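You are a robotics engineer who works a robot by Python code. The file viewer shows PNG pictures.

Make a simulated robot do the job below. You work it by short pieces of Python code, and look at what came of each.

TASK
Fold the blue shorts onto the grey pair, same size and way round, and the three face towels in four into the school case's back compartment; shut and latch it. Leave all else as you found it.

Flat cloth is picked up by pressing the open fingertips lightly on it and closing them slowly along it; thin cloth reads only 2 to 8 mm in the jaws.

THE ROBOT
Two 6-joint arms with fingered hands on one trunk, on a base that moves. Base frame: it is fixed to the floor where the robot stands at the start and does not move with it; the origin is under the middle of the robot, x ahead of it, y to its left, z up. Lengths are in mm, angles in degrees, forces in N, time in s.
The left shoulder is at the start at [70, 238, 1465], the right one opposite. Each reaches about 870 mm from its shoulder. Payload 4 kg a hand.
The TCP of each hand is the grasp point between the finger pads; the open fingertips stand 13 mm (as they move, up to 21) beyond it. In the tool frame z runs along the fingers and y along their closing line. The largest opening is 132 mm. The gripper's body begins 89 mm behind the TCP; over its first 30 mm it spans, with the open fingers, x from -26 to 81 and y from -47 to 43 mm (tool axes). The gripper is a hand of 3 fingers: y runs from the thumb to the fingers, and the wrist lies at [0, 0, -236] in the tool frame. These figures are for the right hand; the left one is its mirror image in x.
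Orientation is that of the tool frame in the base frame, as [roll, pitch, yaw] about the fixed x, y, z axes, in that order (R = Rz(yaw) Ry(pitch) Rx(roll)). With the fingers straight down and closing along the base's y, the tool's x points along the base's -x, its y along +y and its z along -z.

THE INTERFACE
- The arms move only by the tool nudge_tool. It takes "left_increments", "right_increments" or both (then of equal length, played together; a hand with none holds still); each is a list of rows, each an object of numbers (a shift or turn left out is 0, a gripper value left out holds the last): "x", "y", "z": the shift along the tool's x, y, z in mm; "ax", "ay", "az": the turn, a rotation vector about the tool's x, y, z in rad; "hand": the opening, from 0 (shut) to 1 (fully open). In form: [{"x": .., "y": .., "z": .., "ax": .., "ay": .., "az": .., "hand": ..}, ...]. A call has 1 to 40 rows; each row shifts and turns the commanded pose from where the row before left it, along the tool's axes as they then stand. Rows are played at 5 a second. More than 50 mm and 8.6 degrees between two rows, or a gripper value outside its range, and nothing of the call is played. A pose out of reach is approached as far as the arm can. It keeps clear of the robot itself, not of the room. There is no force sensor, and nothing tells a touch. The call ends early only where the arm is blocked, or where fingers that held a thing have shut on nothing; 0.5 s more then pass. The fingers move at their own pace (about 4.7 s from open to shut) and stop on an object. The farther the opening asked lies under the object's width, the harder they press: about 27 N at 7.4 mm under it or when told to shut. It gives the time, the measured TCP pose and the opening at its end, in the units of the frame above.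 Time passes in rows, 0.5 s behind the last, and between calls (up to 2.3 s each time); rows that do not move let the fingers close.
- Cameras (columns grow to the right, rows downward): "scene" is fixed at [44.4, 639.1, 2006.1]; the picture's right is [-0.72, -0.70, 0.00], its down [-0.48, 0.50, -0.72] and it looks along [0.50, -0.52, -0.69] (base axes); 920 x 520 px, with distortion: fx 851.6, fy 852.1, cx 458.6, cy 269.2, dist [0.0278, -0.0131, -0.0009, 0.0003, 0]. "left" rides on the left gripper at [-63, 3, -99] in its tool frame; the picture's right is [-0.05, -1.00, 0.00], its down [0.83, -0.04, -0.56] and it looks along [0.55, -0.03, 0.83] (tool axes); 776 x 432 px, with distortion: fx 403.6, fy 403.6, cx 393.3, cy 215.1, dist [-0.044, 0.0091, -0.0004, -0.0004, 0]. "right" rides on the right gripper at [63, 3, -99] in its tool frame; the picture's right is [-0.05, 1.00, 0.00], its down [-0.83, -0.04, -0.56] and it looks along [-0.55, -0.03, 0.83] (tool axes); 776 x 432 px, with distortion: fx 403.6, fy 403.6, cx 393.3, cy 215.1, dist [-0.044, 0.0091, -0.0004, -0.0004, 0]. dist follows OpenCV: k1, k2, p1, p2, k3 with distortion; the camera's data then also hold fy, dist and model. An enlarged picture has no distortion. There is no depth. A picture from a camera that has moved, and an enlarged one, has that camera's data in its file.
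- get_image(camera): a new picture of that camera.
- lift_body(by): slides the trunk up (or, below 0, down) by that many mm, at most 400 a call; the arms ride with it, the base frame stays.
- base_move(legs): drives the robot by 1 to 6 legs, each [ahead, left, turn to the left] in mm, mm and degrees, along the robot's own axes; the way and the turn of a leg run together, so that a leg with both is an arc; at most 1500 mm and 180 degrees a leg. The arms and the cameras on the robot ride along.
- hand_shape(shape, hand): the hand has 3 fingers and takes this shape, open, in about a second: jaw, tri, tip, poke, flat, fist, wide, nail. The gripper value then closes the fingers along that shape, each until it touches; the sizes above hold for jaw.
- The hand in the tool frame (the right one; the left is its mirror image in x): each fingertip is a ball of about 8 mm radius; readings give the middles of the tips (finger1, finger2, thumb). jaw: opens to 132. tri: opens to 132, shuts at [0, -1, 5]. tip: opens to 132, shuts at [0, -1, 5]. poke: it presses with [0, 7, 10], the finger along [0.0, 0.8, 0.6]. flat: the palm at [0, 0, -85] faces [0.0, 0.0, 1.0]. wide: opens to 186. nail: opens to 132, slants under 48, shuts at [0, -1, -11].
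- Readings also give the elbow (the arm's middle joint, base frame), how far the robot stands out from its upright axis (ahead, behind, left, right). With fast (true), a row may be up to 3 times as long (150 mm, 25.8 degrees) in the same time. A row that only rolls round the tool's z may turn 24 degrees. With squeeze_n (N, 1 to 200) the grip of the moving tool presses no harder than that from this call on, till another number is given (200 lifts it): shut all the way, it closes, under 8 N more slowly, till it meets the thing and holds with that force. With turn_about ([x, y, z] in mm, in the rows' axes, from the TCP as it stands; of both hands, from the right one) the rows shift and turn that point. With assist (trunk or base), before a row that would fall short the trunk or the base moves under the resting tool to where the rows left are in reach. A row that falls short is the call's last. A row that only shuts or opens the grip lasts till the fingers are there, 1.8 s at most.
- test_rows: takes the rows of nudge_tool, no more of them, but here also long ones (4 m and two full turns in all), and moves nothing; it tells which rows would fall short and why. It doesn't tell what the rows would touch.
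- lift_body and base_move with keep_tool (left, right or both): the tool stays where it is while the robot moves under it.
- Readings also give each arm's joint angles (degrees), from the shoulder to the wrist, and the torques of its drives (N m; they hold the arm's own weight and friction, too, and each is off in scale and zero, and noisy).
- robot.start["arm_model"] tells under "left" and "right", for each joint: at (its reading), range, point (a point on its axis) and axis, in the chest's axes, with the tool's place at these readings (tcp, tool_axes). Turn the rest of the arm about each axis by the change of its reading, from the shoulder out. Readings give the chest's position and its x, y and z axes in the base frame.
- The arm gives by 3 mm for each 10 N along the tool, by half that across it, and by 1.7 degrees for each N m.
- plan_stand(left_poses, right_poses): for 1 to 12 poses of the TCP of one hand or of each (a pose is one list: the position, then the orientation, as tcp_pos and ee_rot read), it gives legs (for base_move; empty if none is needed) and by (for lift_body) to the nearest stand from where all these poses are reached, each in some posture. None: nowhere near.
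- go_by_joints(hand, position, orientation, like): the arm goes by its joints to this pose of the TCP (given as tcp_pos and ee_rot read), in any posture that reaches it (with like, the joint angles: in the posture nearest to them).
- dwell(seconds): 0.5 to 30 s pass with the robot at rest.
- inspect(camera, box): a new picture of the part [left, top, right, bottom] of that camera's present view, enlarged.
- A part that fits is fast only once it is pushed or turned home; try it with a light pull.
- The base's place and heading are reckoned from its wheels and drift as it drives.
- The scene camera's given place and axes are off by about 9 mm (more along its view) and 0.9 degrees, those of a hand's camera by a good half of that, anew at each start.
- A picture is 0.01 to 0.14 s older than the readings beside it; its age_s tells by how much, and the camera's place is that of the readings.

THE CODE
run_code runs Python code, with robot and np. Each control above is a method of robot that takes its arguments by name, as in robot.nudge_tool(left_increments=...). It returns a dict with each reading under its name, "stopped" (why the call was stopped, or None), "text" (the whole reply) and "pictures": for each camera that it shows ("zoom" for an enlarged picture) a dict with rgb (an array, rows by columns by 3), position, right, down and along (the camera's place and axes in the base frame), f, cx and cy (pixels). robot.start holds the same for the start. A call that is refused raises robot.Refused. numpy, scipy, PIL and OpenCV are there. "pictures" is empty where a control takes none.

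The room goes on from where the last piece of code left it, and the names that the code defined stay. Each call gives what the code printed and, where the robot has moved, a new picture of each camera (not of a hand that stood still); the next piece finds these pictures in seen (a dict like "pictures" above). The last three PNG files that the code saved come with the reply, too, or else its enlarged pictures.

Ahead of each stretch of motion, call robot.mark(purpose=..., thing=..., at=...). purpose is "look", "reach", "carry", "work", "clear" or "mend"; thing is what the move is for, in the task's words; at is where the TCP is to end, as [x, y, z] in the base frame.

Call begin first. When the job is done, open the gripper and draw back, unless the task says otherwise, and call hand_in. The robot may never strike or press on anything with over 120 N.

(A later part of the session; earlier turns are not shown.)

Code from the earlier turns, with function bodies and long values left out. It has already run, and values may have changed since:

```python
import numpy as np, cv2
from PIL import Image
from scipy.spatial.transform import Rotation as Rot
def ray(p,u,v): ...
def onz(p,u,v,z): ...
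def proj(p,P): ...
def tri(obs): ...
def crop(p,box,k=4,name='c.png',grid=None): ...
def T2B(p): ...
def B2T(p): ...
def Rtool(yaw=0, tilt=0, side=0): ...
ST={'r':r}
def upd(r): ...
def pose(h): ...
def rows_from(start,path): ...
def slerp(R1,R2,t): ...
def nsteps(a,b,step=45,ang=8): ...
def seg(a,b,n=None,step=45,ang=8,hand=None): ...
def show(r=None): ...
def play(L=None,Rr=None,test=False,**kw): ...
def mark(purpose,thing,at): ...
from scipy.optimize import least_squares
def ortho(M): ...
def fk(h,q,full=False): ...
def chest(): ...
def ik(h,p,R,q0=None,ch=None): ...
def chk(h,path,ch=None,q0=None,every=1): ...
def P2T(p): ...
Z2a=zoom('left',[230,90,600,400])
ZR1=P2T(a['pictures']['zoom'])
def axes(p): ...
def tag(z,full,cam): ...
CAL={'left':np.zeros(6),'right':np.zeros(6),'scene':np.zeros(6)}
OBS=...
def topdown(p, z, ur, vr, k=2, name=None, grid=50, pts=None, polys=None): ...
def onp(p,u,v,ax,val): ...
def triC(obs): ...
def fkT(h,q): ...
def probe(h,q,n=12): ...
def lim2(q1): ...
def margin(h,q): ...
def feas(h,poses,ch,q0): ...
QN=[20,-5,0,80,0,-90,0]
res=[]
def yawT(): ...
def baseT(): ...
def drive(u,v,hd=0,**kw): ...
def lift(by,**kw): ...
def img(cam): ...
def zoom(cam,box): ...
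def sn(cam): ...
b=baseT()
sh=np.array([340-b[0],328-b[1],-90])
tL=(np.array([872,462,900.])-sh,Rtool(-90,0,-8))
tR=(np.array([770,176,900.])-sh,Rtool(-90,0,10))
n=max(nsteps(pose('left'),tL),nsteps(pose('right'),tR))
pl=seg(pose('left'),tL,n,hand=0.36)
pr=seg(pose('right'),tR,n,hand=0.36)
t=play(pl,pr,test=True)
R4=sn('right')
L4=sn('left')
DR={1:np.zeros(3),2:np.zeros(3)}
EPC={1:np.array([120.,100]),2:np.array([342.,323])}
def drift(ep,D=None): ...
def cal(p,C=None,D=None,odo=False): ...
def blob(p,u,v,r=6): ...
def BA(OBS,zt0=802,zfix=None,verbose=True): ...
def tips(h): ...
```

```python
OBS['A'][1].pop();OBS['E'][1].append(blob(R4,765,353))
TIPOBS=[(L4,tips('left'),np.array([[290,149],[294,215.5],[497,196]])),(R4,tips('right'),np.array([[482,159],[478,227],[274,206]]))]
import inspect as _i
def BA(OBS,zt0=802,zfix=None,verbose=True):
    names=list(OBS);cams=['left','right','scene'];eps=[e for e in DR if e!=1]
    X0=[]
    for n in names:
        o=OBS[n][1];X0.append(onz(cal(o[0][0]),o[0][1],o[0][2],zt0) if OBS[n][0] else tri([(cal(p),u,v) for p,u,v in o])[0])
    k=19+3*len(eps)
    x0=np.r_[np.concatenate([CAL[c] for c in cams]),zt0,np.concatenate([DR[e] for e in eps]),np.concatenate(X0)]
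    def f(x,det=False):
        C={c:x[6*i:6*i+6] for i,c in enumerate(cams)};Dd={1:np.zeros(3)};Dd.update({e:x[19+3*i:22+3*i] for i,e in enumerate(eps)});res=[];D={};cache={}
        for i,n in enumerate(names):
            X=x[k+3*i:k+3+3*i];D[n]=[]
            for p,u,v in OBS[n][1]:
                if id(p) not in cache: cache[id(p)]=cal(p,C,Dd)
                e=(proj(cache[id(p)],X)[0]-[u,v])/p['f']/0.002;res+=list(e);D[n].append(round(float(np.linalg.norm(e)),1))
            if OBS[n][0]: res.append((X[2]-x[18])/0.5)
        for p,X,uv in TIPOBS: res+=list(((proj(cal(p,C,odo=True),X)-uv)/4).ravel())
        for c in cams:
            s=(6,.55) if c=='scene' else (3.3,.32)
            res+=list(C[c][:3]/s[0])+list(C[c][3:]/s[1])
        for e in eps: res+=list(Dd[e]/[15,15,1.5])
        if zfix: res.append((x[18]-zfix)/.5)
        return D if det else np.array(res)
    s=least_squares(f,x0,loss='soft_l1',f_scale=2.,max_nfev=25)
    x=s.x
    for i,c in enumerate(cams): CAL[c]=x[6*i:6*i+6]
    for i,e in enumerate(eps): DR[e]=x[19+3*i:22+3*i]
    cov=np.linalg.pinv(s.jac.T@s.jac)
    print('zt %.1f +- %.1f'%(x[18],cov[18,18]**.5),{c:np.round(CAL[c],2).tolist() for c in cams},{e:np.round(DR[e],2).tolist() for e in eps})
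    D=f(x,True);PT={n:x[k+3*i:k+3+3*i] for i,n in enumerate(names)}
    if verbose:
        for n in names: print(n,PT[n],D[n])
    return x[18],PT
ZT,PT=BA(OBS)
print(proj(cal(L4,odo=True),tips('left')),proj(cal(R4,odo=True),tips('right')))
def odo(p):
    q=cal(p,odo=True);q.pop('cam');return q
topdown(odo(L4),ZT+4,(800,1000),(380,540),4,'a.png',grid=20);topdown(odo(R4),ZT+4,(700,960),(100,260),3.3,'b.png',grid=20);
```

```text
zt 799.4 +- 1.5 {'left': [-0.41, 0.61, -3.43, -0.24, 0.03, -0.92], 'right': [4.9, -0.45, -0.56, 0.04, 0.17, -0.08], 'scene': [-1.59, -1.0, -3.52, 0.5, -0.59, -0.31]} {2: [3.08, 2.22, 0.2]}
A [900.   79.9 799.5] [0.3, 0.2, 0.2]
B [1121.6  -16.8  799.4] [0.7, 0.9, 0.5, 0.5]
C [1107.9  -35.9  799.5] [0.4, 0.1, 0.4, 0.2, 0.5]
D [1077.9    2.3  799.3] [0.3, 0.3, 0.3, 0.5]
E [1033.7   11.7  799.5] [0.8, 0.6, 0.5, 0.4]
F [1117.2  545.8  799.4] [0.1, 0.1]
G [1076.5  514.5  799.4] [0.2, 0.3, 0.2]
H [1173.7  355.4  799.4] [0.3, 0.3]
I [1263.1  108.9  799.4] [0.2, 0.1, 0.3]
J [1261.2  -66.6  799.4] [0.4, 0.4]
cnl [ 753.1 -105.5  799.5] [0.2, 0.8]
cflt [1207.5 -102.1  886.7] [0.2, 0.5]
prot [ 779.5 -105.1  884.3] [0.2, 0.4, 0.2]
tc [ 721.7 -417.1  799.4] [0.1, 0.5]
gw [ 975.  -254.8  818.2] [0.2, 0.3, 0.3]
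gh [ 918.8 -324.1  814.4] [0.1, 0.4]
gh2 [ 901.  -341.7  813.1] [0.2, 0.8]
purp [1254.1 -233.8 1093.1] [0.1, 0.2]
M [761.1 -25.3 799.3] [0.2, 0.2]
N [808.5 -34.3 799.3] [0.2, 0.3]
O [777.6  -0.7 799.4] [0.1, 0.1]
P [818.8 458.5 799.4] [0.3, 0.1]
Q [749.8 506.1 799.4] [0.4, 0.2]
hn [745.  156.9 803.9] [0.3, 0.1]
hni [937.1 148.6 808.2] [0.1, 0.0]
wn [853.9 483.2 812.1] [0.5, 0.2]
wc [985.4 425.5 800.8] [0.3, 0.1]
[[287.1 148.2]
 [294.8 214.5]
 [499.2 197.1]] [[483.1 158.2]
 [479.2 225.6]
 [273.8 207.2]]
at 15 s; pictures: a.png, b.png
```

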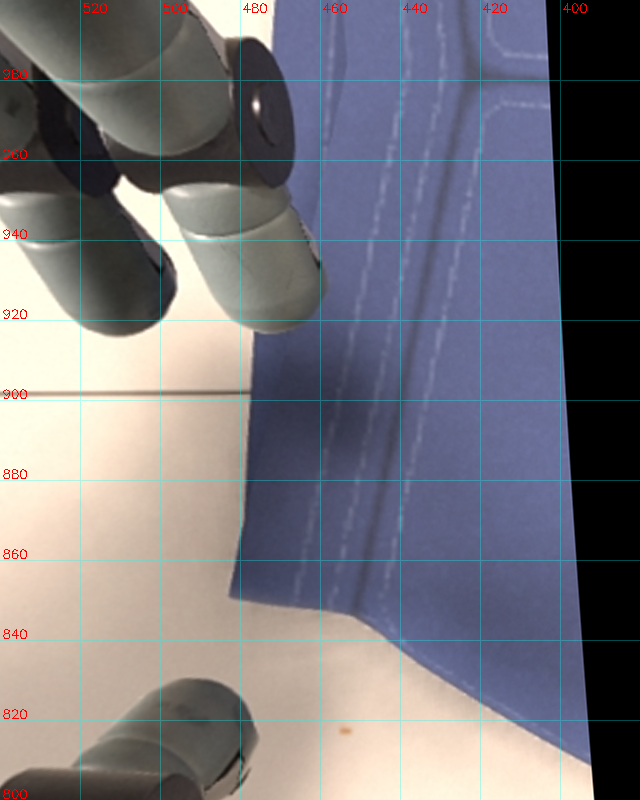

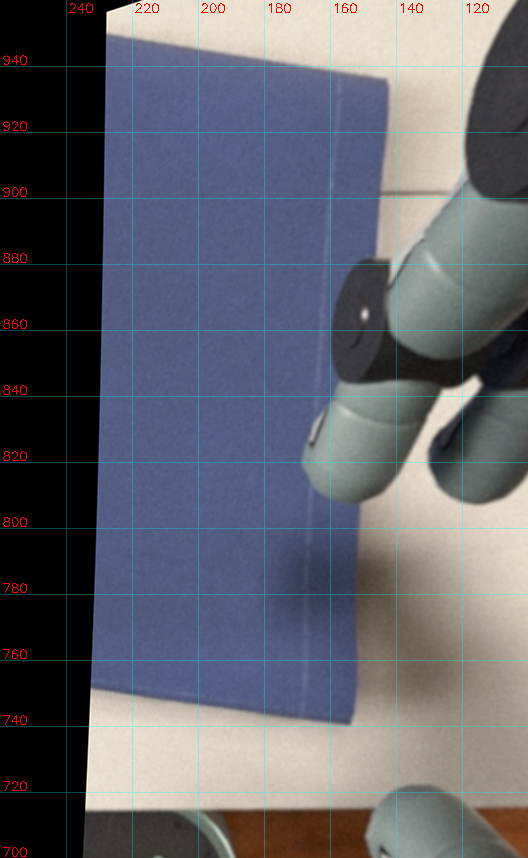

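```python
def tq(h): return np.array(ST['r'][h+'_joint torques'])
print(tq('left'),tq('right'))
gL=(np.array([885,454,816.]),Rtool(-94,0,-4));gR=(np.array([781,177,816.]),Rtool(-94,0,6))
aL=(gL[0]+[0,0,16],gL[1]);aR=(gR[0]+[0,0,16],gR[1])
pl=seg(pose('left'),aL,3)+seg(aL,gL,3);pr=seg(pose('right'),aR,3)+seg(aR,gR,3)
t=play(pl,pr,test=True)
if 'short' not in t['text']:
    mark('reach','blue shorts',gL[0]);play(pl,pr)
    print(tips('left'),tips('right'));print(ST['r']['left_fingertips'],ST['r']['right_fingertips']);print(tq('left'),tq('right'))
```

```text
[10.8 -1.9  0.1  3.4  0.1  0.1  0. ] [ 7.3 -2.2 -0.4  5.6  0.1  0.   0.1]
right hand would fall short: row 1, 2, 3 (row 1: the arm would meet the robot's body; short by 24.0 mm and 2.0 degrees; the last pose is in reach with the trunk moved by 50.0 mm; with assist the robot looks for a place from which the rows are in reach)
left fingertips at the last pose, as now bent (base frame): [[573.0, 839.0, 811.0], [563.0, 861.0, 810.0], [510.0, 822.0, 810.0]]
right fingertips at the last pose, as now bent (base frame): [[610.0, 568.0, 811.0], [621.0, 547.0, 808.0], [559.0, 530.0, 811.0]]
at 15 s; pictures: scene
```

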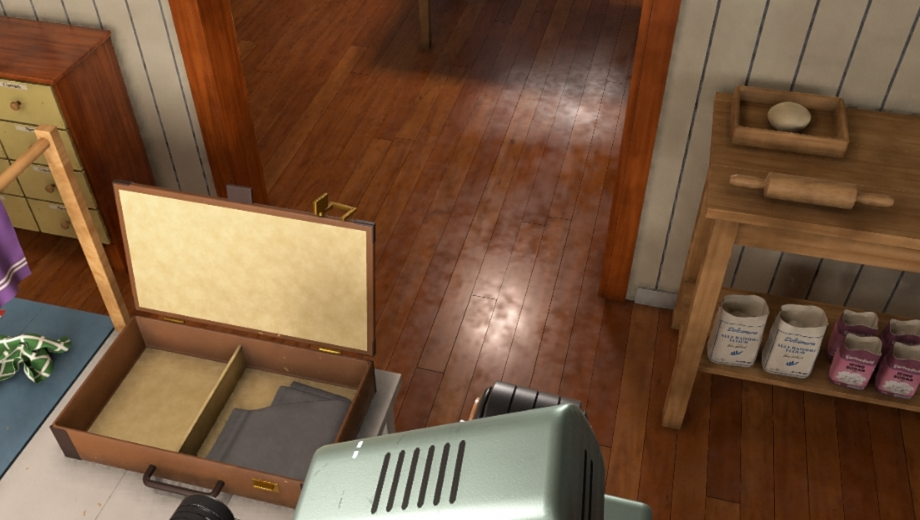

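```python
def ok(L=None,Rr=None,quiet=True):
    a={}
    if L: a['left_increments']=rows_from(pose('left'),L)
    if Rr: a['right_increments']=rows_from(pose('right'),Rr)
    if L and Rr:
        n=max(len(L),len(Rr))
        for k in a: a[k]+= [dict(x=0.)]*(n-len(a[k]))
    t=robot.test_rows(**a)['text'];g='short' not in t
    if not g or not quiet: print([l for l in t.split('\n') if 'fingertips' not in l])
    return g
for sd in (6,7,8,9,10):
    gR=(np.array([781,176,816.5]),Rtool(-94,0,sd));aR=(gR[0]+[0,0,16],Rtool(-94,0,sd+1))
    pr=seg(pose('right'),aR,3)+seg(aR,gR,3)
    print(sd,ik('right',*gR)[0])
    if ok(pl,pr): break
mark('reach','blue shorts',gL[0]);play(pl,pr)
print(tips('left'),tips('right'));print(ST['r']['left_fingertips'],ST['r']['right_fingertips']);print(tq('left'),tq('right'))
```

```text
6 [  4.6 -11.2   0.   88.5  -5.1 -93.1   4.3]
["right hand would fall short: row 1, 2, 3, 4, 5, 6 (row 1: the arm would meet the robot's body; short by 22.0 mm and 2.0 degrees; the last pose is in reach with the trunk moved by 50.0 mm; with assist the robot looks for a place from which the rows are in reach)"]
7 [  4.6 -10.5   0.   88.6  -3.5 -93.2   4.3]
["right hand would fall short: row 1, 2, 3, 4, 5, 6 (row 1: the arm would meet the robot's body; short by 20.0 mm and 2.0 degrees; the last pose is in reach with the trunk moved by 50.0 mm; with assist the robot looks for a place from which the rows are in reach)"]
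8 [  4.6  -9.8   0.   88.6  -1.8 -93.2   4.3]
["left joints allow a turn about the tool's z of: [170.0, -170.0]", "right joints allow a turn about the tool's z of: [160.0, -170.0]"]
t 17.0 stopped None base [134.8, 451.4, 29.5] T [ 342.3  322.3 1374.3]
left [884.7 454.2 817.1] z [0.0, -0.07, -1.0] y [1.0, -0.07, 0.01] w 47.0 q [24.7, -10.0, 0.0, 61.9, -5.0, -86.3, 0.7]
right [781.7 176.1 817.3] z [0.01, 0.14, -0.99] y [1.0, -0.07, -0.0] w 46.2 q [4.1, -9.9, 0.0, 89.5, -1.8, -93.0, 4.3]
[[915.8 439.9 812.9]
 [916.6 463.5 811.7]
 [851.7 456.6 811.7]] [[813.3 186.6 814.5]
 [810.9 162.9 810.4]
 [750.3 178.3 813.3]]
[[-11.7, 32.0, 5.3], [11.9, 31.1, 4.9], [0.4, -33.2, 5.1]] [[12.2, 30.8, 4.5], [-12.0, 30.1, 5.2], [-0.7, -31.5, 4.0]]
[ 9.9 -2.2  0.1  2.6  0.  -0.1  0.1] [ 6.6 -2.7 -0.3  4.2 -0.2 -0.1  0.1]
at 17 s; pictures: scene, right, left
```

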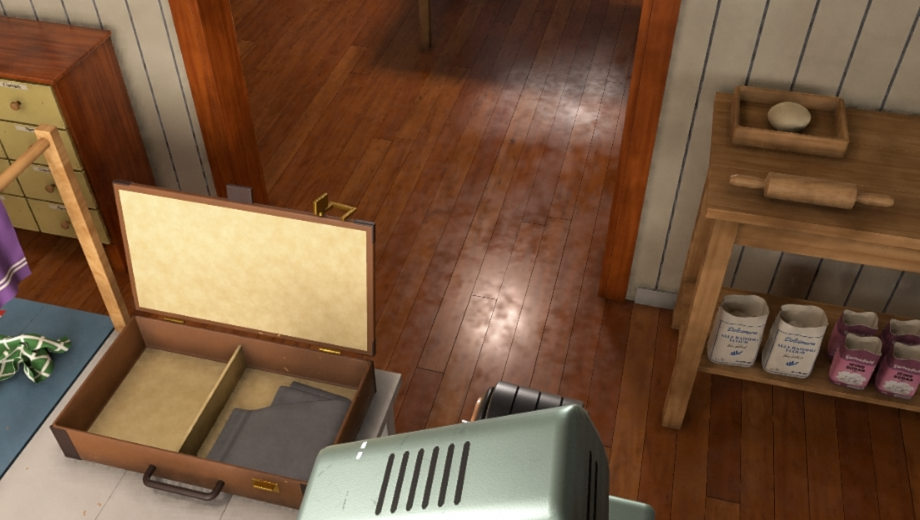

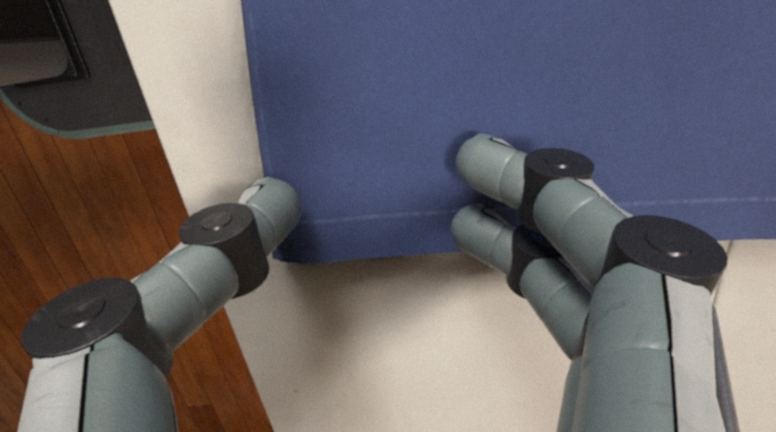

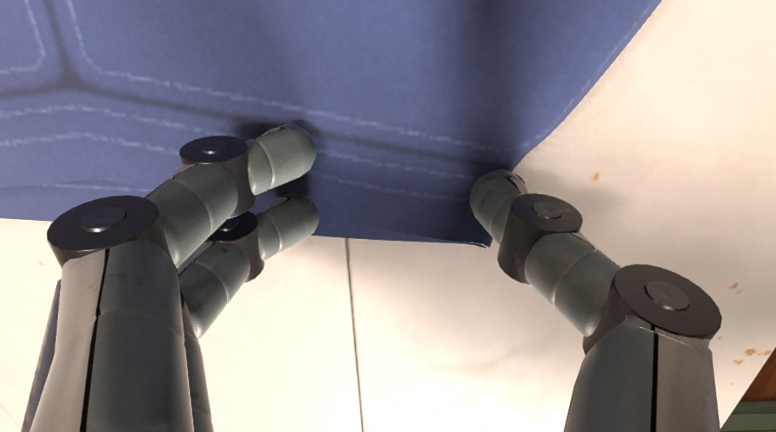

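```python
def pinch_path(p,R,w0,shift=1.0,dw=4.,wend=14):
    # close from w0; the TCP follows so that the finger side (shift=+1) or the thumb side (-1) stays put
    y=R[:,1].copy();y[2]=0;y/=np.linalg.norm(y);out=[]
    ws=list(np.arange(w0-dw,wend-.1,-dw))
    for w in ws: out.append((p+y*shift*(w0-w)/2,R,w/132))
    e=p+y*shift*(w0-4)/2
    out+= [((out[-1][0]+e)/2,R,0.),(e,R,0.),(e,R,0.),(e,R,0.),(e,R,0.)]
    return out
qL=(np.array([886,454,814.]),Rtool(-94,0.5,-4));qR=(np.array([783,176,813.5]),Rtool(-94,2.5,8))
pl=[qL,qL]+pinch_path(*qL,46.5);pr=[qR,qR]+pinch_path(*qR,46.5)
if ok(pl,pr):
    mark('reach','blue shorts',pl[-1][0]);play(pl,pr)
    print(tips('left'),tips('right'));print(ST['r']['left_fingertips'],ST['r']['right_fingertips']);print(tq('left'),tq('right'))
```

```text
["left joints allow a turn about the tool's z of: [170.0, -170.0]", "right joints allow a turn about the tool's z of: [160.0, -170.0]"]
t 20.5 stopped None base [134.8, 451.3, 29.5] T [ 341.3  322.2 1374.2]
left [906.2 452.2 814.8] z [0.0, -0.07, -1.0] y [1.0, -0.07, 0.01] w 13.2 q [30.2, -9.4, 0.0, 52.9, -4.0, -82.8, 1.5]
right [802.5 174.6 814.3] z [0.04, 0.14, -0.99] y [1.0, -0.07, 0.03] w 11.2 q [6.8, -9.3, 0.0, 85.8, -1.3, -90.3, 4.5]
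[[913.6 438.7 812.5]
 [916.2 463.2 810.8]
 [896.2 452.5 813.9]] [[809.8 187.1 813.9]
 [808.6 162.3 811.1]
 [794.6 175.5 813.4]]
[[-12.7, 8.3, 3.3], [12.0, 9.2, 3.2], [-0.3, -10.0, 0.8]] [[12.7, 6.3, 2.4], [-12.2, 6.8, 1.7], [0.2, -8.0, 0.7]]
[11.4  0.3  0.1  2.7 -0.3  0.6  0. ] [ 6.7 -1.2 -0.5  3.9 -0.6  0.3  0.1]
at 20 s; pictures: scene, right, left
```

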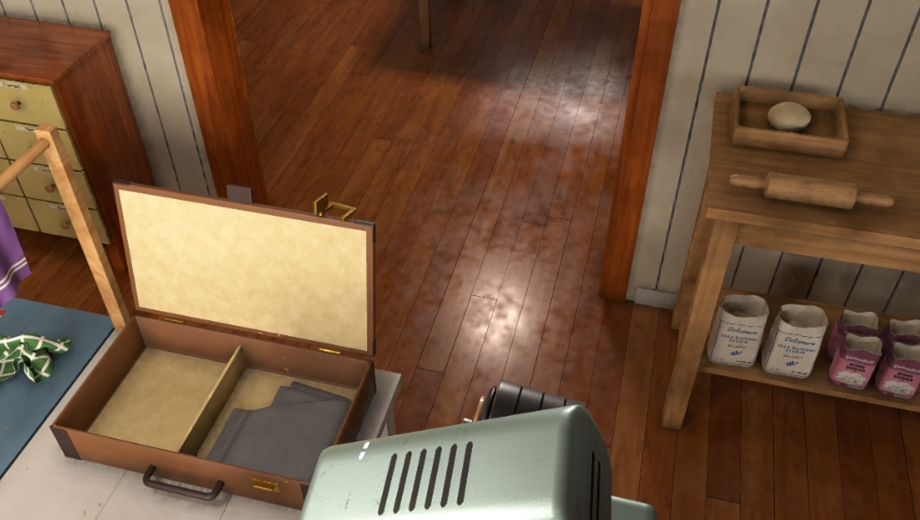

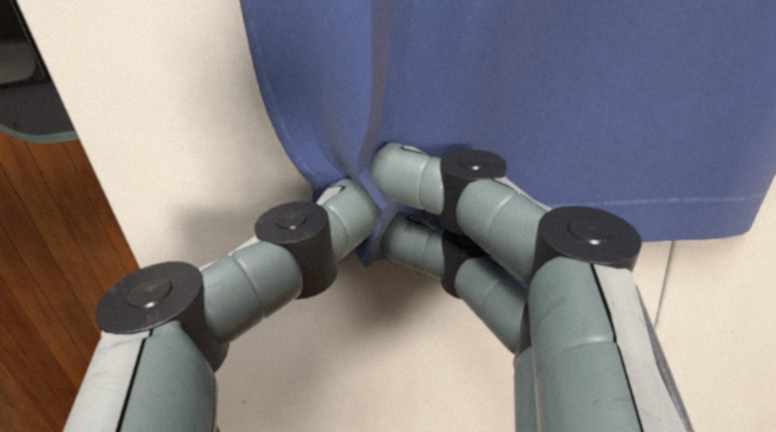

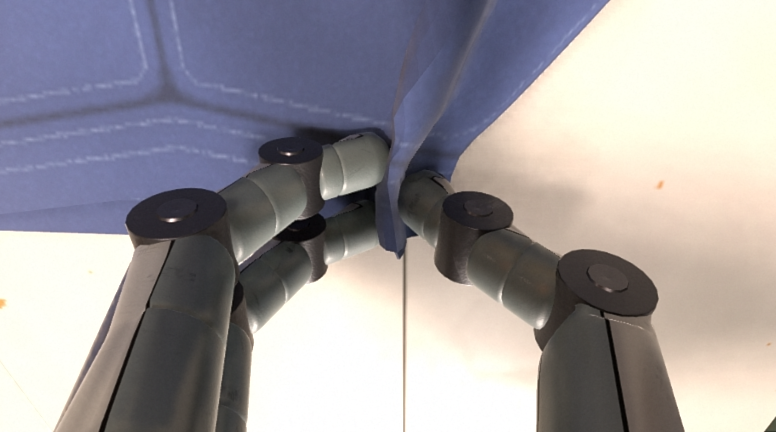

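```python
def m2o(P,ep):
    Rz,t=drift(ep);return Rz.T@(np.array(P,float)-t)
def o2m(P,ep):
    Rz,t=drift(ep);return Rz@np.array(P,float)+t
SH={n:m2o(onp(Z2a,*uv,2,803),2) for n,uv in dict(waistfar=(272,63.5),waistnear=(232,281),hemfar=(539,35.5),hemfar_in=(539,176.5),hemnear_in=(540,222),hemnear=(545.5,406.5),crotch=(426,186),wb_mid=(297,171)).items()}
for k,v in SH.items(): print(k,v)
c0=(SH['waistfar']+SH['waistnear'])/2;c1=(SH['hemfar']+SH['hemnear'])/2;ax=(c0-c1)/np.linalg.norm(c0-c1);nx=np.array([ax[1],-ax[0],0]);print(c0,c1,np.round(ax,3).tolist())
def refl(P): return np.array(P)-2*((np.array(P)-c0)@nx)*nx
hL=pose('left')[0]+[8,0,0];hR=pose('right')[0]+[7,0,0];print(refl(hL),refl(hR),(hL-c0)@nx,(hR-c0)@nx)
mL=(np.array([962,446,862.]),Rtool(-94,0,-15));mR=(np.array([862,174,915.]),Rtool(-94,3,13))
a1=(np.array([912,451,835.]),Rtool(-94,0,-7));b1=(np.array([812,175,850.]),Rtool(-94,3,10))
pl=seg(pose('left'),a1,3)+seg(a1,mL,4);pr=seg(pose('right'),b1,3)+seg(b1,mR,4)
print(ik('left',*mL,ch=[545,322,1374,0]))
if ok(pl,pr):
    mark('work','blue shorts',mL[0]);play(pl,pr)
```

```text
waistfar [1123.   462.9  803. ]
waistnear [852.7 480.5 803. ]
hemfar [1187.7  123.1  803. ]
hemfar_in [990.6 139.1 803. ]
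hemnear_in [935.1 142.5 803. ]
hemnear [741.3 152.7 803. ]
crotch [971.6 272.2 803. ]
wb_mid [981.9 421.2 803. ]
[987.9 471.7 803. ] [964.5 137.9 803. ] [0.07, 0.998, 0.0]
[1058.1  442.1  814.8] [1123.1  152.7  814.3] -72.12155152865262 -157.16296341476695
(array([   0.8,  -10.3,    0. ,  100.1,    4.8, -101. ,   -2.9]), 1.3864764614491593e-12)
["left joints allow a turn about the tool's z of: [170.0, -170.0]", "right joints allow a turn about the tool's z of: [160.0, -180.0]"]
t 23.1 stopped None base [134.8, 451.4, 29.5] T [ 344.8  322.  1374.1]
left [963.5 446.8 859.4] z [0.0, -0.25, -0.97] y [1.0, -0.06, 0.02] w 11.8 q [42.9, -4.8, 0.0, 39.5, 11.4, -81.3, -1.9]
right [863.2 173.5 911.4] z [0.05, 0.23, -0.97] y [1.0, -0.08, 0.03] w 8.7 q [18.3, -6.2, 0.0, 88.3, 7.2, -103.4, 7.9]
at 23 s; pictures: scene, right, left
```

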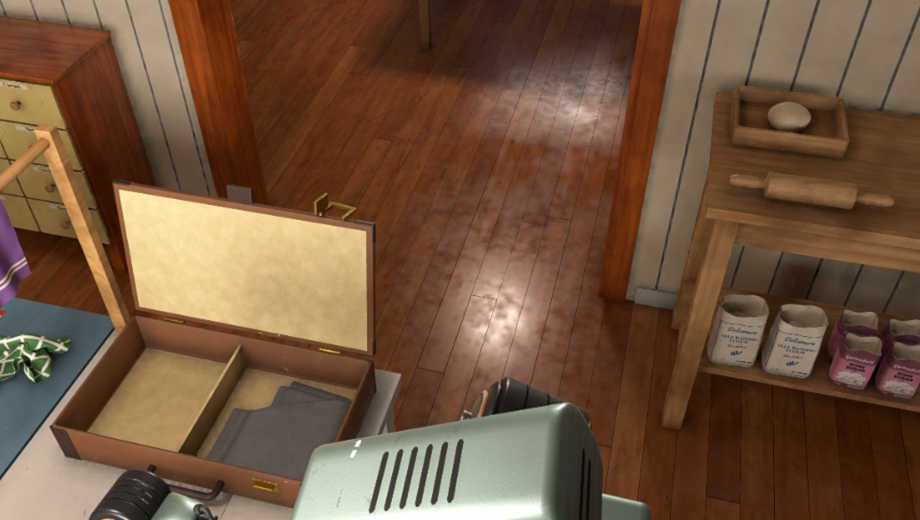

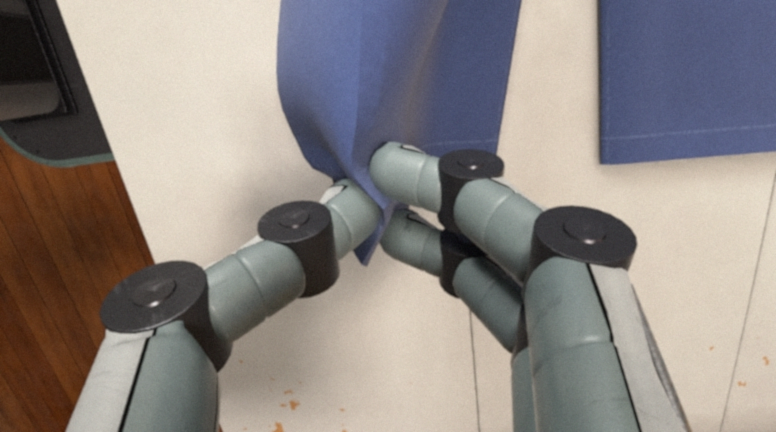

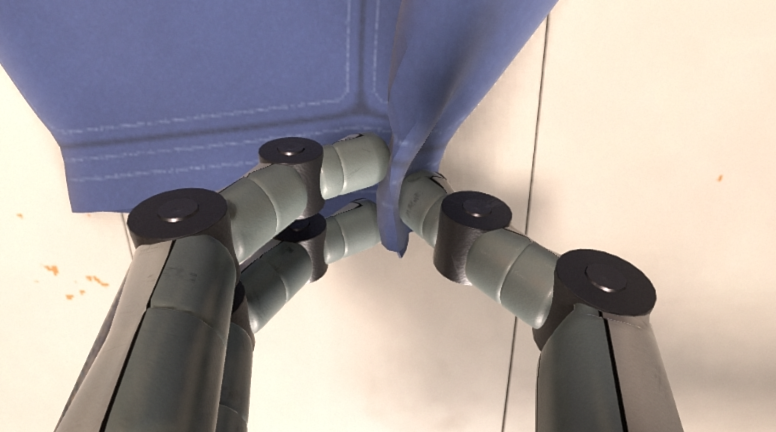

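```python
CMD={}
def cpose(h): return CMD.get(h) or pose(h)
def mkrows(L,Rr):
    a={}
    if L: a['left_increments']=rows_from(cpose('left'),L)
    if Rr: a['right_increments']=rows_from(cpose('right'),Rr)
    if L and Rr:
        n=max(len(L),len(Rr))
        for k in a: a[k]+= [dict(x=0.)]*(n-len(a[k]))
    return a
def ok(L=None,Rr=None,quiet=True):
    t=robot.test_rows(**mkrows(L,Rr))['text'];g='short' not in t
    if not g or not quiet: print([l for l in t.split('\n') if 'fingertips' not in l])
    return g
def play(L=None,Rr=None,contact=False,**kw):
    r=upd(robot.nudge_tool(**mkrows(L,Rr),**kw))
    extra=[l for l in r['text'].split('\n') if not any(l.startswith(k) for k in ('time_s','left_','right_','trunk travel','robot x','stands out','chest','left joints','right joints'))]
    if extra: print(extra)
    for h,P in(('left',L),('right',Rr)):
        if P:
            if contact and not r['stopped']: CMD[h]=(np.array(P[-1][0],float),P[-1][1])
            else: CMD.pop(h,None)
    show(r);return r
mark('work','blue shorts',[1053,161,911])
drive(535,311,-0.5,keep_tool='left')
```

```text
t 28.0 stopped None base [307.6, 536.7, 29.5] T [ 535.8  309.8 1374.1]
left [962.9 444.6 859.5] z [-0.0, -0.26, -0.97] y [1.0, -0.07, 0.02] w 11.8 q [2.0, -7.3, 0.0, 99.2, 7.8, -100.8, -1.6]
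right [1054.2  160.   911. ] z [0.05, 0.23, -0.97] y [1.0, -0.09, 0.03] w 8.4 q [18.4, -6.2, 0.0, 88.1, 7.3, -103.3, 7.9]
baseT [534.7 311.   -0.5]
at 28 s; pictures: scene, right
```

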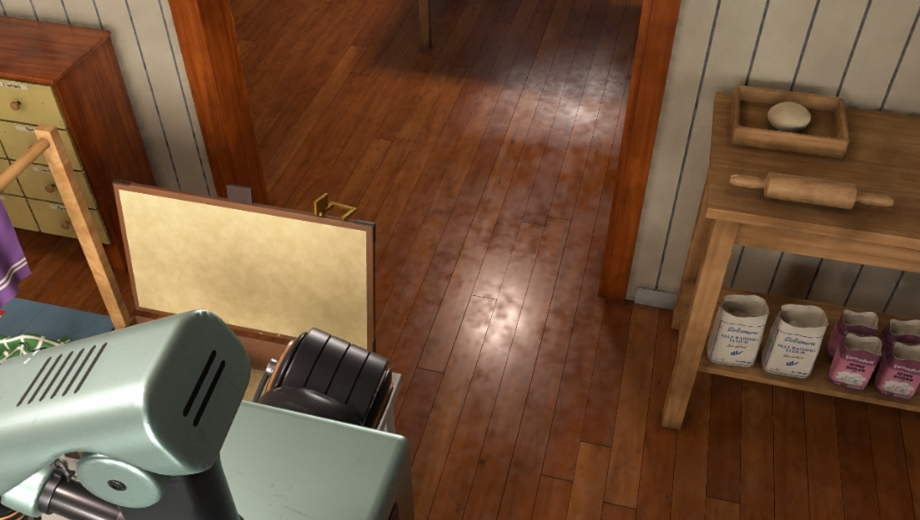

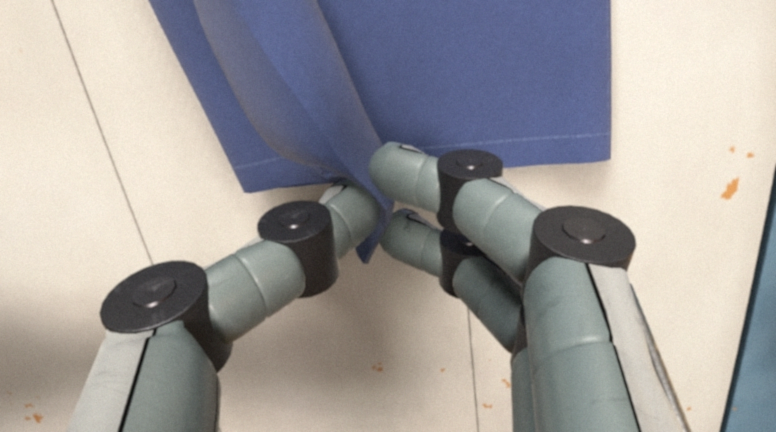

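```python
R5=img('right');L5=img('left')
Image.fromarray(L5['rgb']).save('a.png');z=zoom('right',[100,0,500,280]);Image.fromarray(z['rgb']).save('b.png')
topdown(odo(R5),803,(860,1260),(0,300),2.5,'c.png',grid=50);
```

```text
at 28 s; pictures: a.png, b.png, c.png
```

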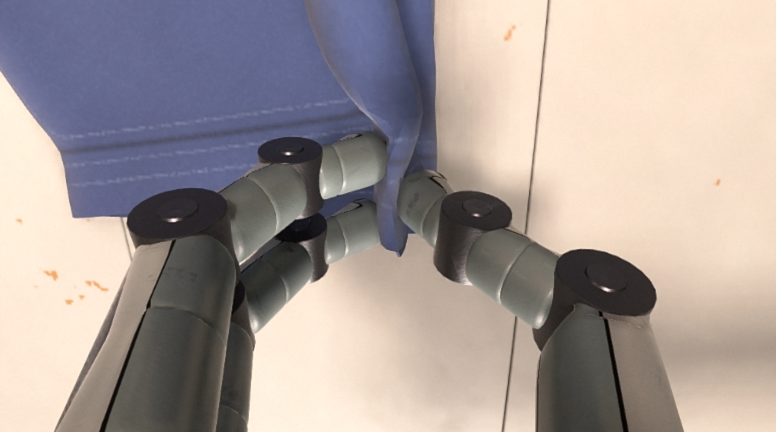

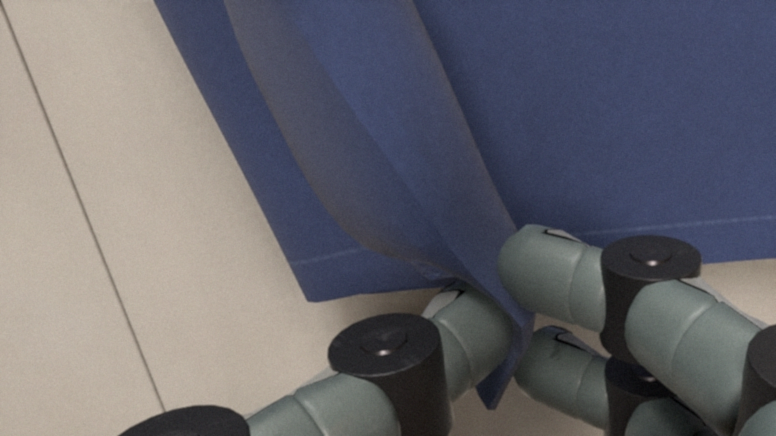

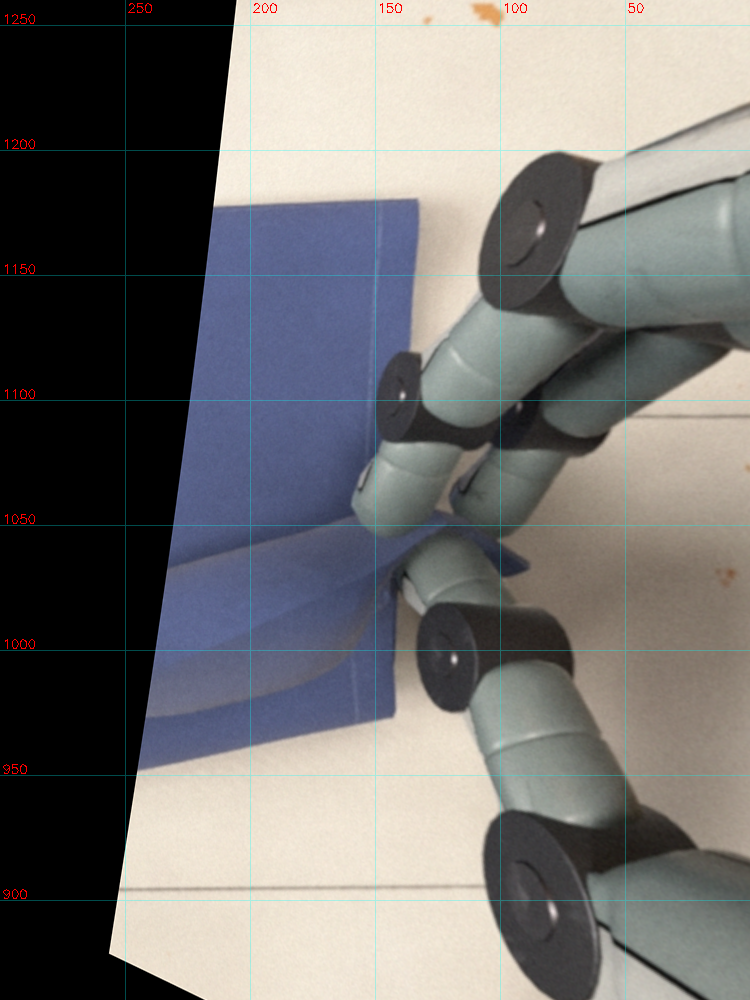

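```python
def ono(p,u,v,z): return onz(odo(p),u,v,z)
wf=ono(L5,72,216,803);hf=ono(R5,610,159,803);print(wf,hf,ono(L5,62,152,803),ono(L5,97,285,799.5),PT['G'],ono(R5,730,188,799.5),PT['I'])
# held points lie 65 / 66 mm inside the side edge, 27 / 22 mm inside the waist / hem
eL=np.array([wf[0]-66-6,wf[1]-21,832.]);eR=np.array([hf[0]-66-6,hf[1]+27,836.]);print(eL,eR,np.linalg.norm(eL-eR))
tL=(eL,Rtool(-94,-8,-12));tR=(eR,Rtool(-94,-5,10))
mL=((pose('left')[0]+eL)/2+[5,0,14],slerp(pose('left')[1],tL[1],.5));mR=((pose('right')[0]+eR)/2+[10,0,8],slerp(pose('right')[1],tR[1],.5))
pl=seg(pose('left'),mL,3)+seg(mL,tL,3);pr=seg(pose('right'),mR,3)+seg(mR,tR,3)
if ok(pl,pr):
    mark('work','blue shorts',eL);play(pl,pr)
```

```text
[1113.5  470.2  803. ] [1180.8  133.   803. ] [1110.2  440.1  803. ] [1113.5  508.4  799.5] [1076.5  514.5  799.4] [1257.7  104.1  799.5] [1263.1  108.9  799.4]
[1041.5  449.2  832. ] [1108.8  160.   836. ] 296.9222104425602
t 30.4 stopped None base [307.6, 536.7, 29.5] T [ 537.   309.6 1374.1]
left [1042.6  449.4  832. ] z [-0.14, -0.21, -0.97] y [0.99, -0.1, -0.12] w 11.8 q [23.1, -5.4, 0.0, 66.8, 7.4, -97.3, -1.5]
right [1109.2  159.4  836. ] z [-0.09, 0.17, -0.98] y [0.99, -0.06, -0.1] w 8.4 q [37.2, -5.3, 0.0, 45.6, 6.0, -87.3, 6.0]
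at 30 s; pictures: scene, right, left
```

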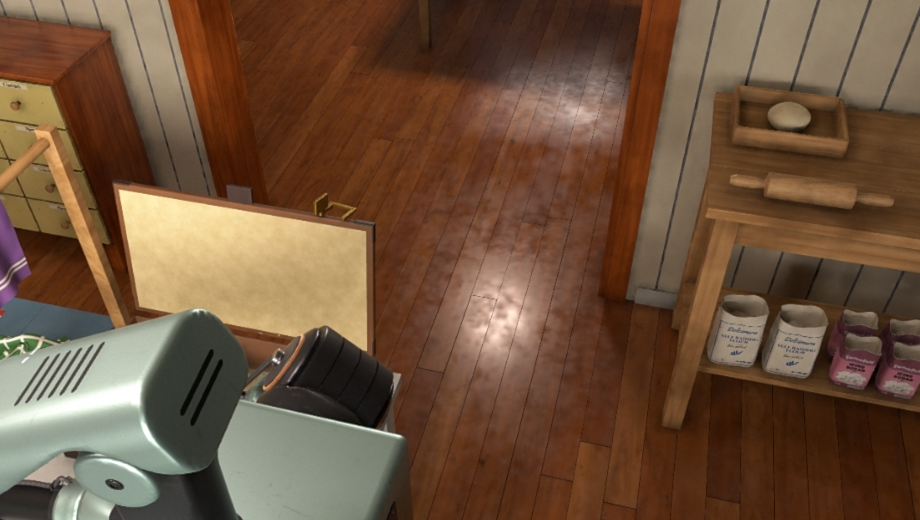

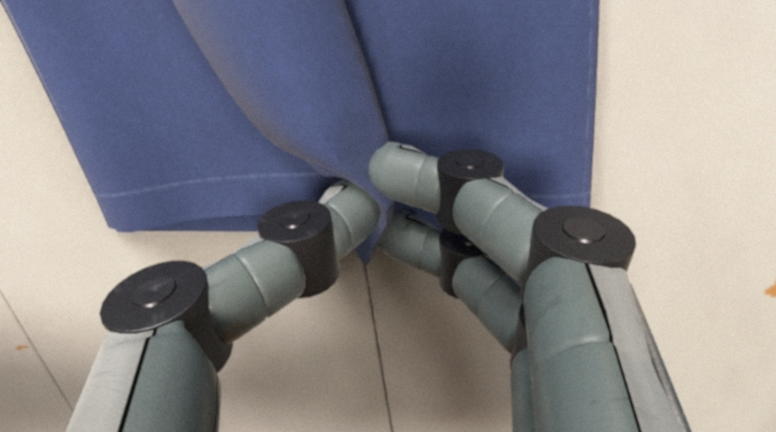

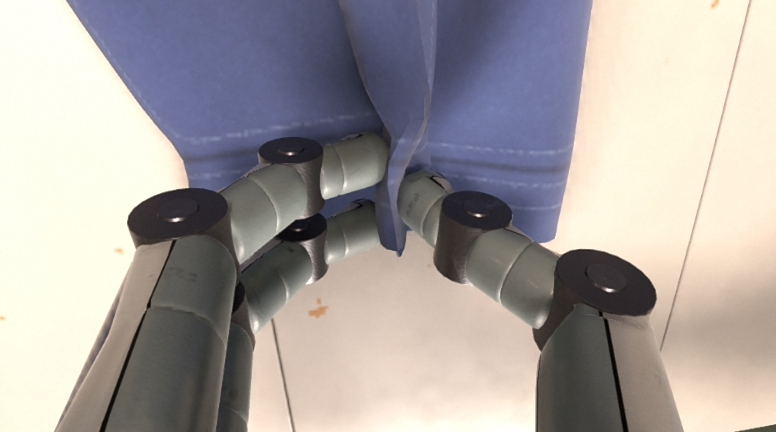

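```python
def open_path(p,R,w0,w1,move,n):
    return [(p+np.array(move,float)*i/n,R,w1/132) for i in range(1,n+1)]
pl=open_path(*pose('left'),0,50,[26,-2,0],9);pr=open_path(*pose('right'),0,50,[26,-2,0],9)
if ok(pl,pr):
    mark('clear','blue shorts',pl[-1][0]);play(pl,pr)
```

```text
t 33.4 stopped None base [307.6, 536.7, 29.5] T [ 537.   309.7 1374.1]
left [1067.8  447.2  833. ] z [-0.14, -0.21, -0.97] y [0.99, -0.1, -0.12] w 51.0 q [28.8, -5.2, 0.0, 58.3, 7.8, -94.5, -1.5]
right [1135.2  158.2  836.4] z [-0.09, 0.17, -0.98] y [0.99, -0.06, -0.1] w 50.7 q [47.2, -4.8, 0.0, 28.0, 7.1, -79.6, 5.2]
at 33 s; pictures: scene, right, left
```

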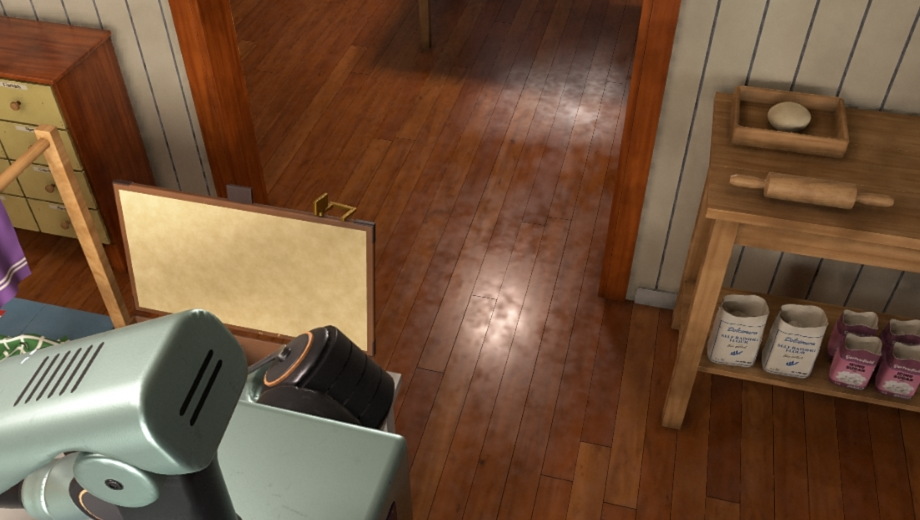

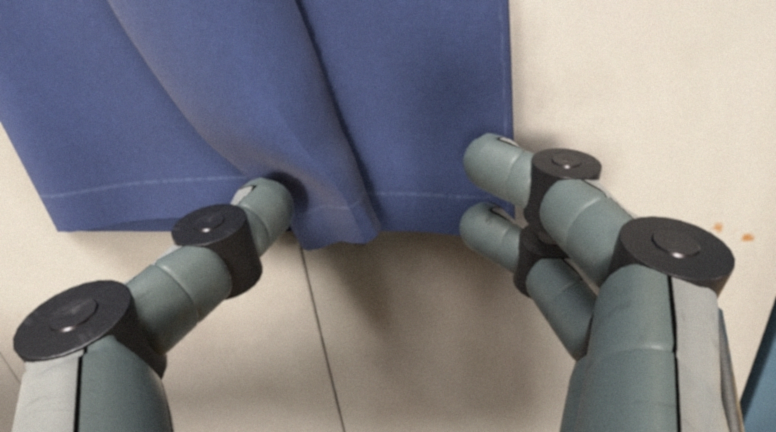

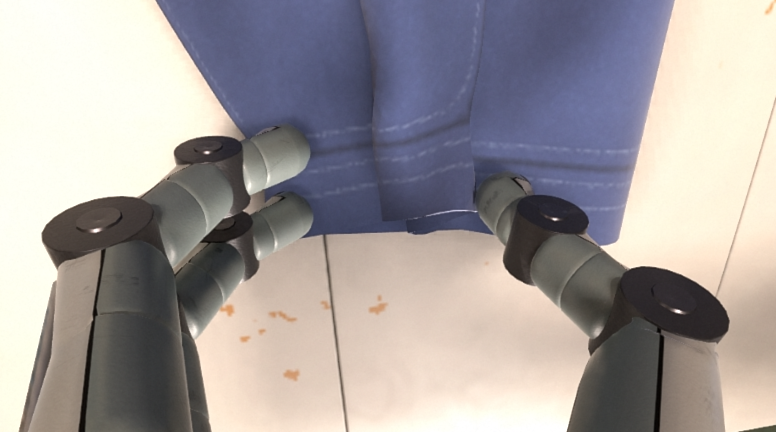

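```python
L6=sn('left');R6=sn('right')
za=zoom('left',[320,110,580,256]);zb=zoom('right',[170,130,430,276])
print(tips('left'),tips('right'))
for z in (808,815,822):
    print(z,'L fold',ono(L6,383,218,z),'edge',ono(L6,476,208,z),ono(L6,470,120,z),ono(L6,482,10,z),'fold',ono(L6,362,0,z),'| R fold',ono(R6,380,235,z),ono(R6,296,0,z),'edge',ono(R6,302,247,z),ono(R6,200,140,z),ono(R6,108,0,z))
print('centre fold',ono(L6,618,243,806),ono(L6,672,0,806),'far',ono(L6,245,138,803),ono(R6,512,130,803),ono(R6,57,229,804))
```

```text
[[1098.6  431.   826.8]
 [1101.2  454.3  821.1]
 [1032.8  449.6  833.5]] [[1168.3  168.5  830.4]
 [1166.8  145.1  825.9]
 [1099.6  160.9  836. ]]
808 L fold [1068.9  463.7  808. ] edge [1033.2  462.7  808. ] [1036.8  429.4  808. ] [1034.   394.6  808. ] fold [1072.2  391.1  808. ] | R fold [1129.5  135.2  808. ] [1113.1  217.2  808. ] edge [1097.8  131.6  808. ] [1068.3  177.1  808. ] [1050.1  225.3  808. ]
815 L fold [1069.5  460.8  815. ] edge [1035.6  459.8  815. ] [1039.1  428.3  815. ] [1036.4  395.2  815. ] fold [1072.7  391.9  815. ] | R fold [1130.9  138.7  815. ] [1115.3  216.4  815. ] edge [1100.9  135.3  815. ] [1072.8  178.4  815. ] [1055.6  224.2  815. ]
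822 L fold [1070.1  457.9  822. ] edge [1038.  457.  822.] [1041.3  427.1  822. ] [1038.8  395.8  822. ] fold [1073.1  392.7  822. ] | R fold [1132.3  142.2  822. ] [1117.5  215.7  822. ] edge [1103.9  139.   822. ] [1077.4  179.7  822. ] [1061.1  223.   822. ]
centre fold [968.5 484.8 806. ] [964.9 391.8 806. ] far [1114.7  432.1  803. ] [1178.8  170.2  803. ] [985.4 143.6 804. ]
at 33 s; pictures: 106_zoom.png, 107_zoom.png
```

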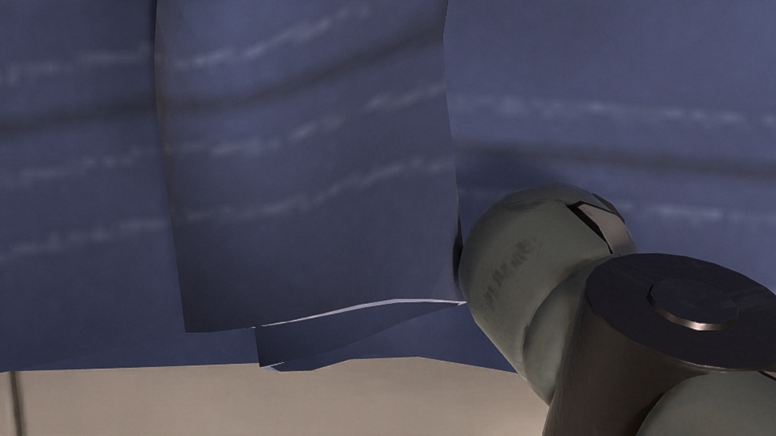

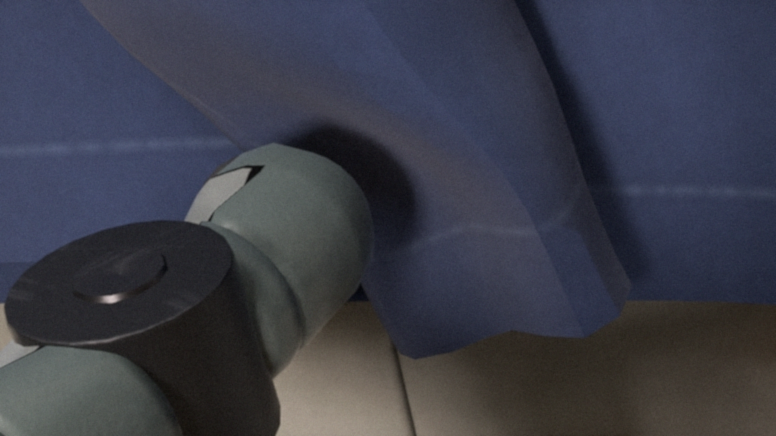

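```python
pL,RL=pose('left');pR,RR=pose('right')
pl=seg((pL,RL),(pL+[0,0,2],Rtool(-94,0,-12)),8,hand=96/132);pr=seg((pR,RR),(pR+[0,0,2],Rtool(-94,3,10)),8,hand=96/132)
if ok(pl,pr):
    mark('clear','blue shorts',pl[-1][0]);play(pl,pr);print(tips('left'),tips('right'))
```

```text
t 35.9 stopped None base [307.6, 536.7, 29.5] T [ 536.5  309.6 1374.1]
left [1068.3  446.9  835. ] z [0.0, -0.21, -0.98] y [1.0, -0.06, 0.02] w 95.2 q [21.4, -5.8, 0.0, 70.1, 6.7, -90.8, -1.0]
right [1134.8  157.4  838.3] z [0.05, 0.18, -0.98] y [1.0, -0.08, 0.04] w 95.2 q [35.0, -5.2, 0.0, 49.8, 5.8, -81.3, 5.7]
[[1123.5  430.5  832.2]
 [1125.   453.6  828.8]
 [1011.6  449.8  830.5]] [[1191.3  166.5  836.4]
 [1190.6  142.7  833.6]
 [1077.9  162.4  832. ]]
at 36 s; pictures: scene, right, left
```

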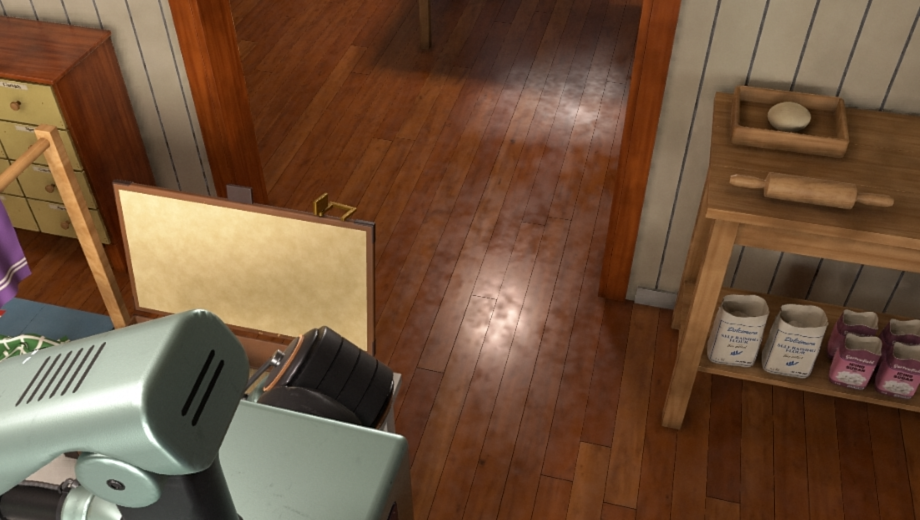

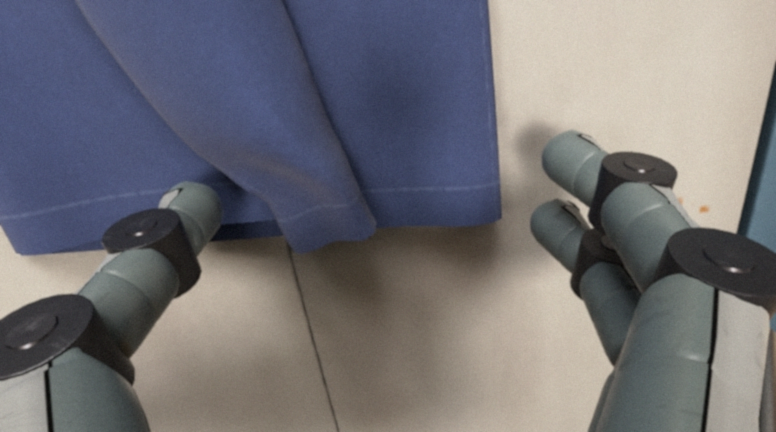

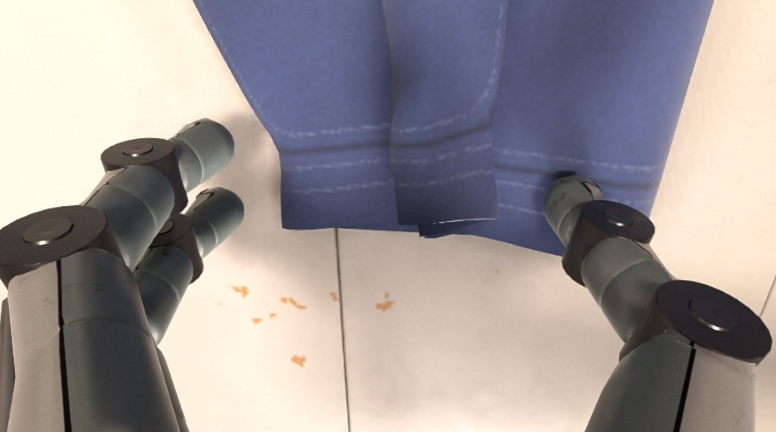

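```python
L7=sn('left');R7=sn('right')
def trio(obs): return tri([(odo(p),u,v) for p,u,v in obs])
print('L edge',trio([(L6,476,210.5),(L7,496,217.5)]),'L fold',trio([(L6,382,220),(L7,398,225)]),'spot',trio([(L6,378,307),(L7,385,303)]))
print('L under',trio([(L6,407,233),(L7,420,237)]))
print('R corner',trio([(R6,307,249),(R7,299,253)]),'R fold',trio([(R6,380,228),(R7,376,231)]),'inner',trio([(R6,57,229),(R7,17,254)]))
print(ono(L7,281,228,803),ono(R7,501,219,803))
za=zoom('left',[340,110,660,290]);zb=zoom('right',[120,110,420,280])
```

```text
L edge (array([1018.5,  481.2,  765.6]), [0.1, 0.1]) L fold (array([1066.8,  477.6,  780.2]), [1.3, 1.3]) spot (array([1072.1,  507.5,  800.8]), [0.3, 0.3])
L under (array([1057. ,  480.5,  788.5]), [0.6, 0.6])
R corner (array([1102.1,  133.6,  813.8]), [0.1, 0.1]) R fold (array([1132.3,  143. ,  820.9]), [1.2, 1.2]) inner (array([995.5, 147. , 812.3]), [0.1, 0.1])
[1113.1  470.9  803. ] [1180.7  131.6  803. ]
at 36 s; pictures: 111_zoom.png, 112_zoom.png
```

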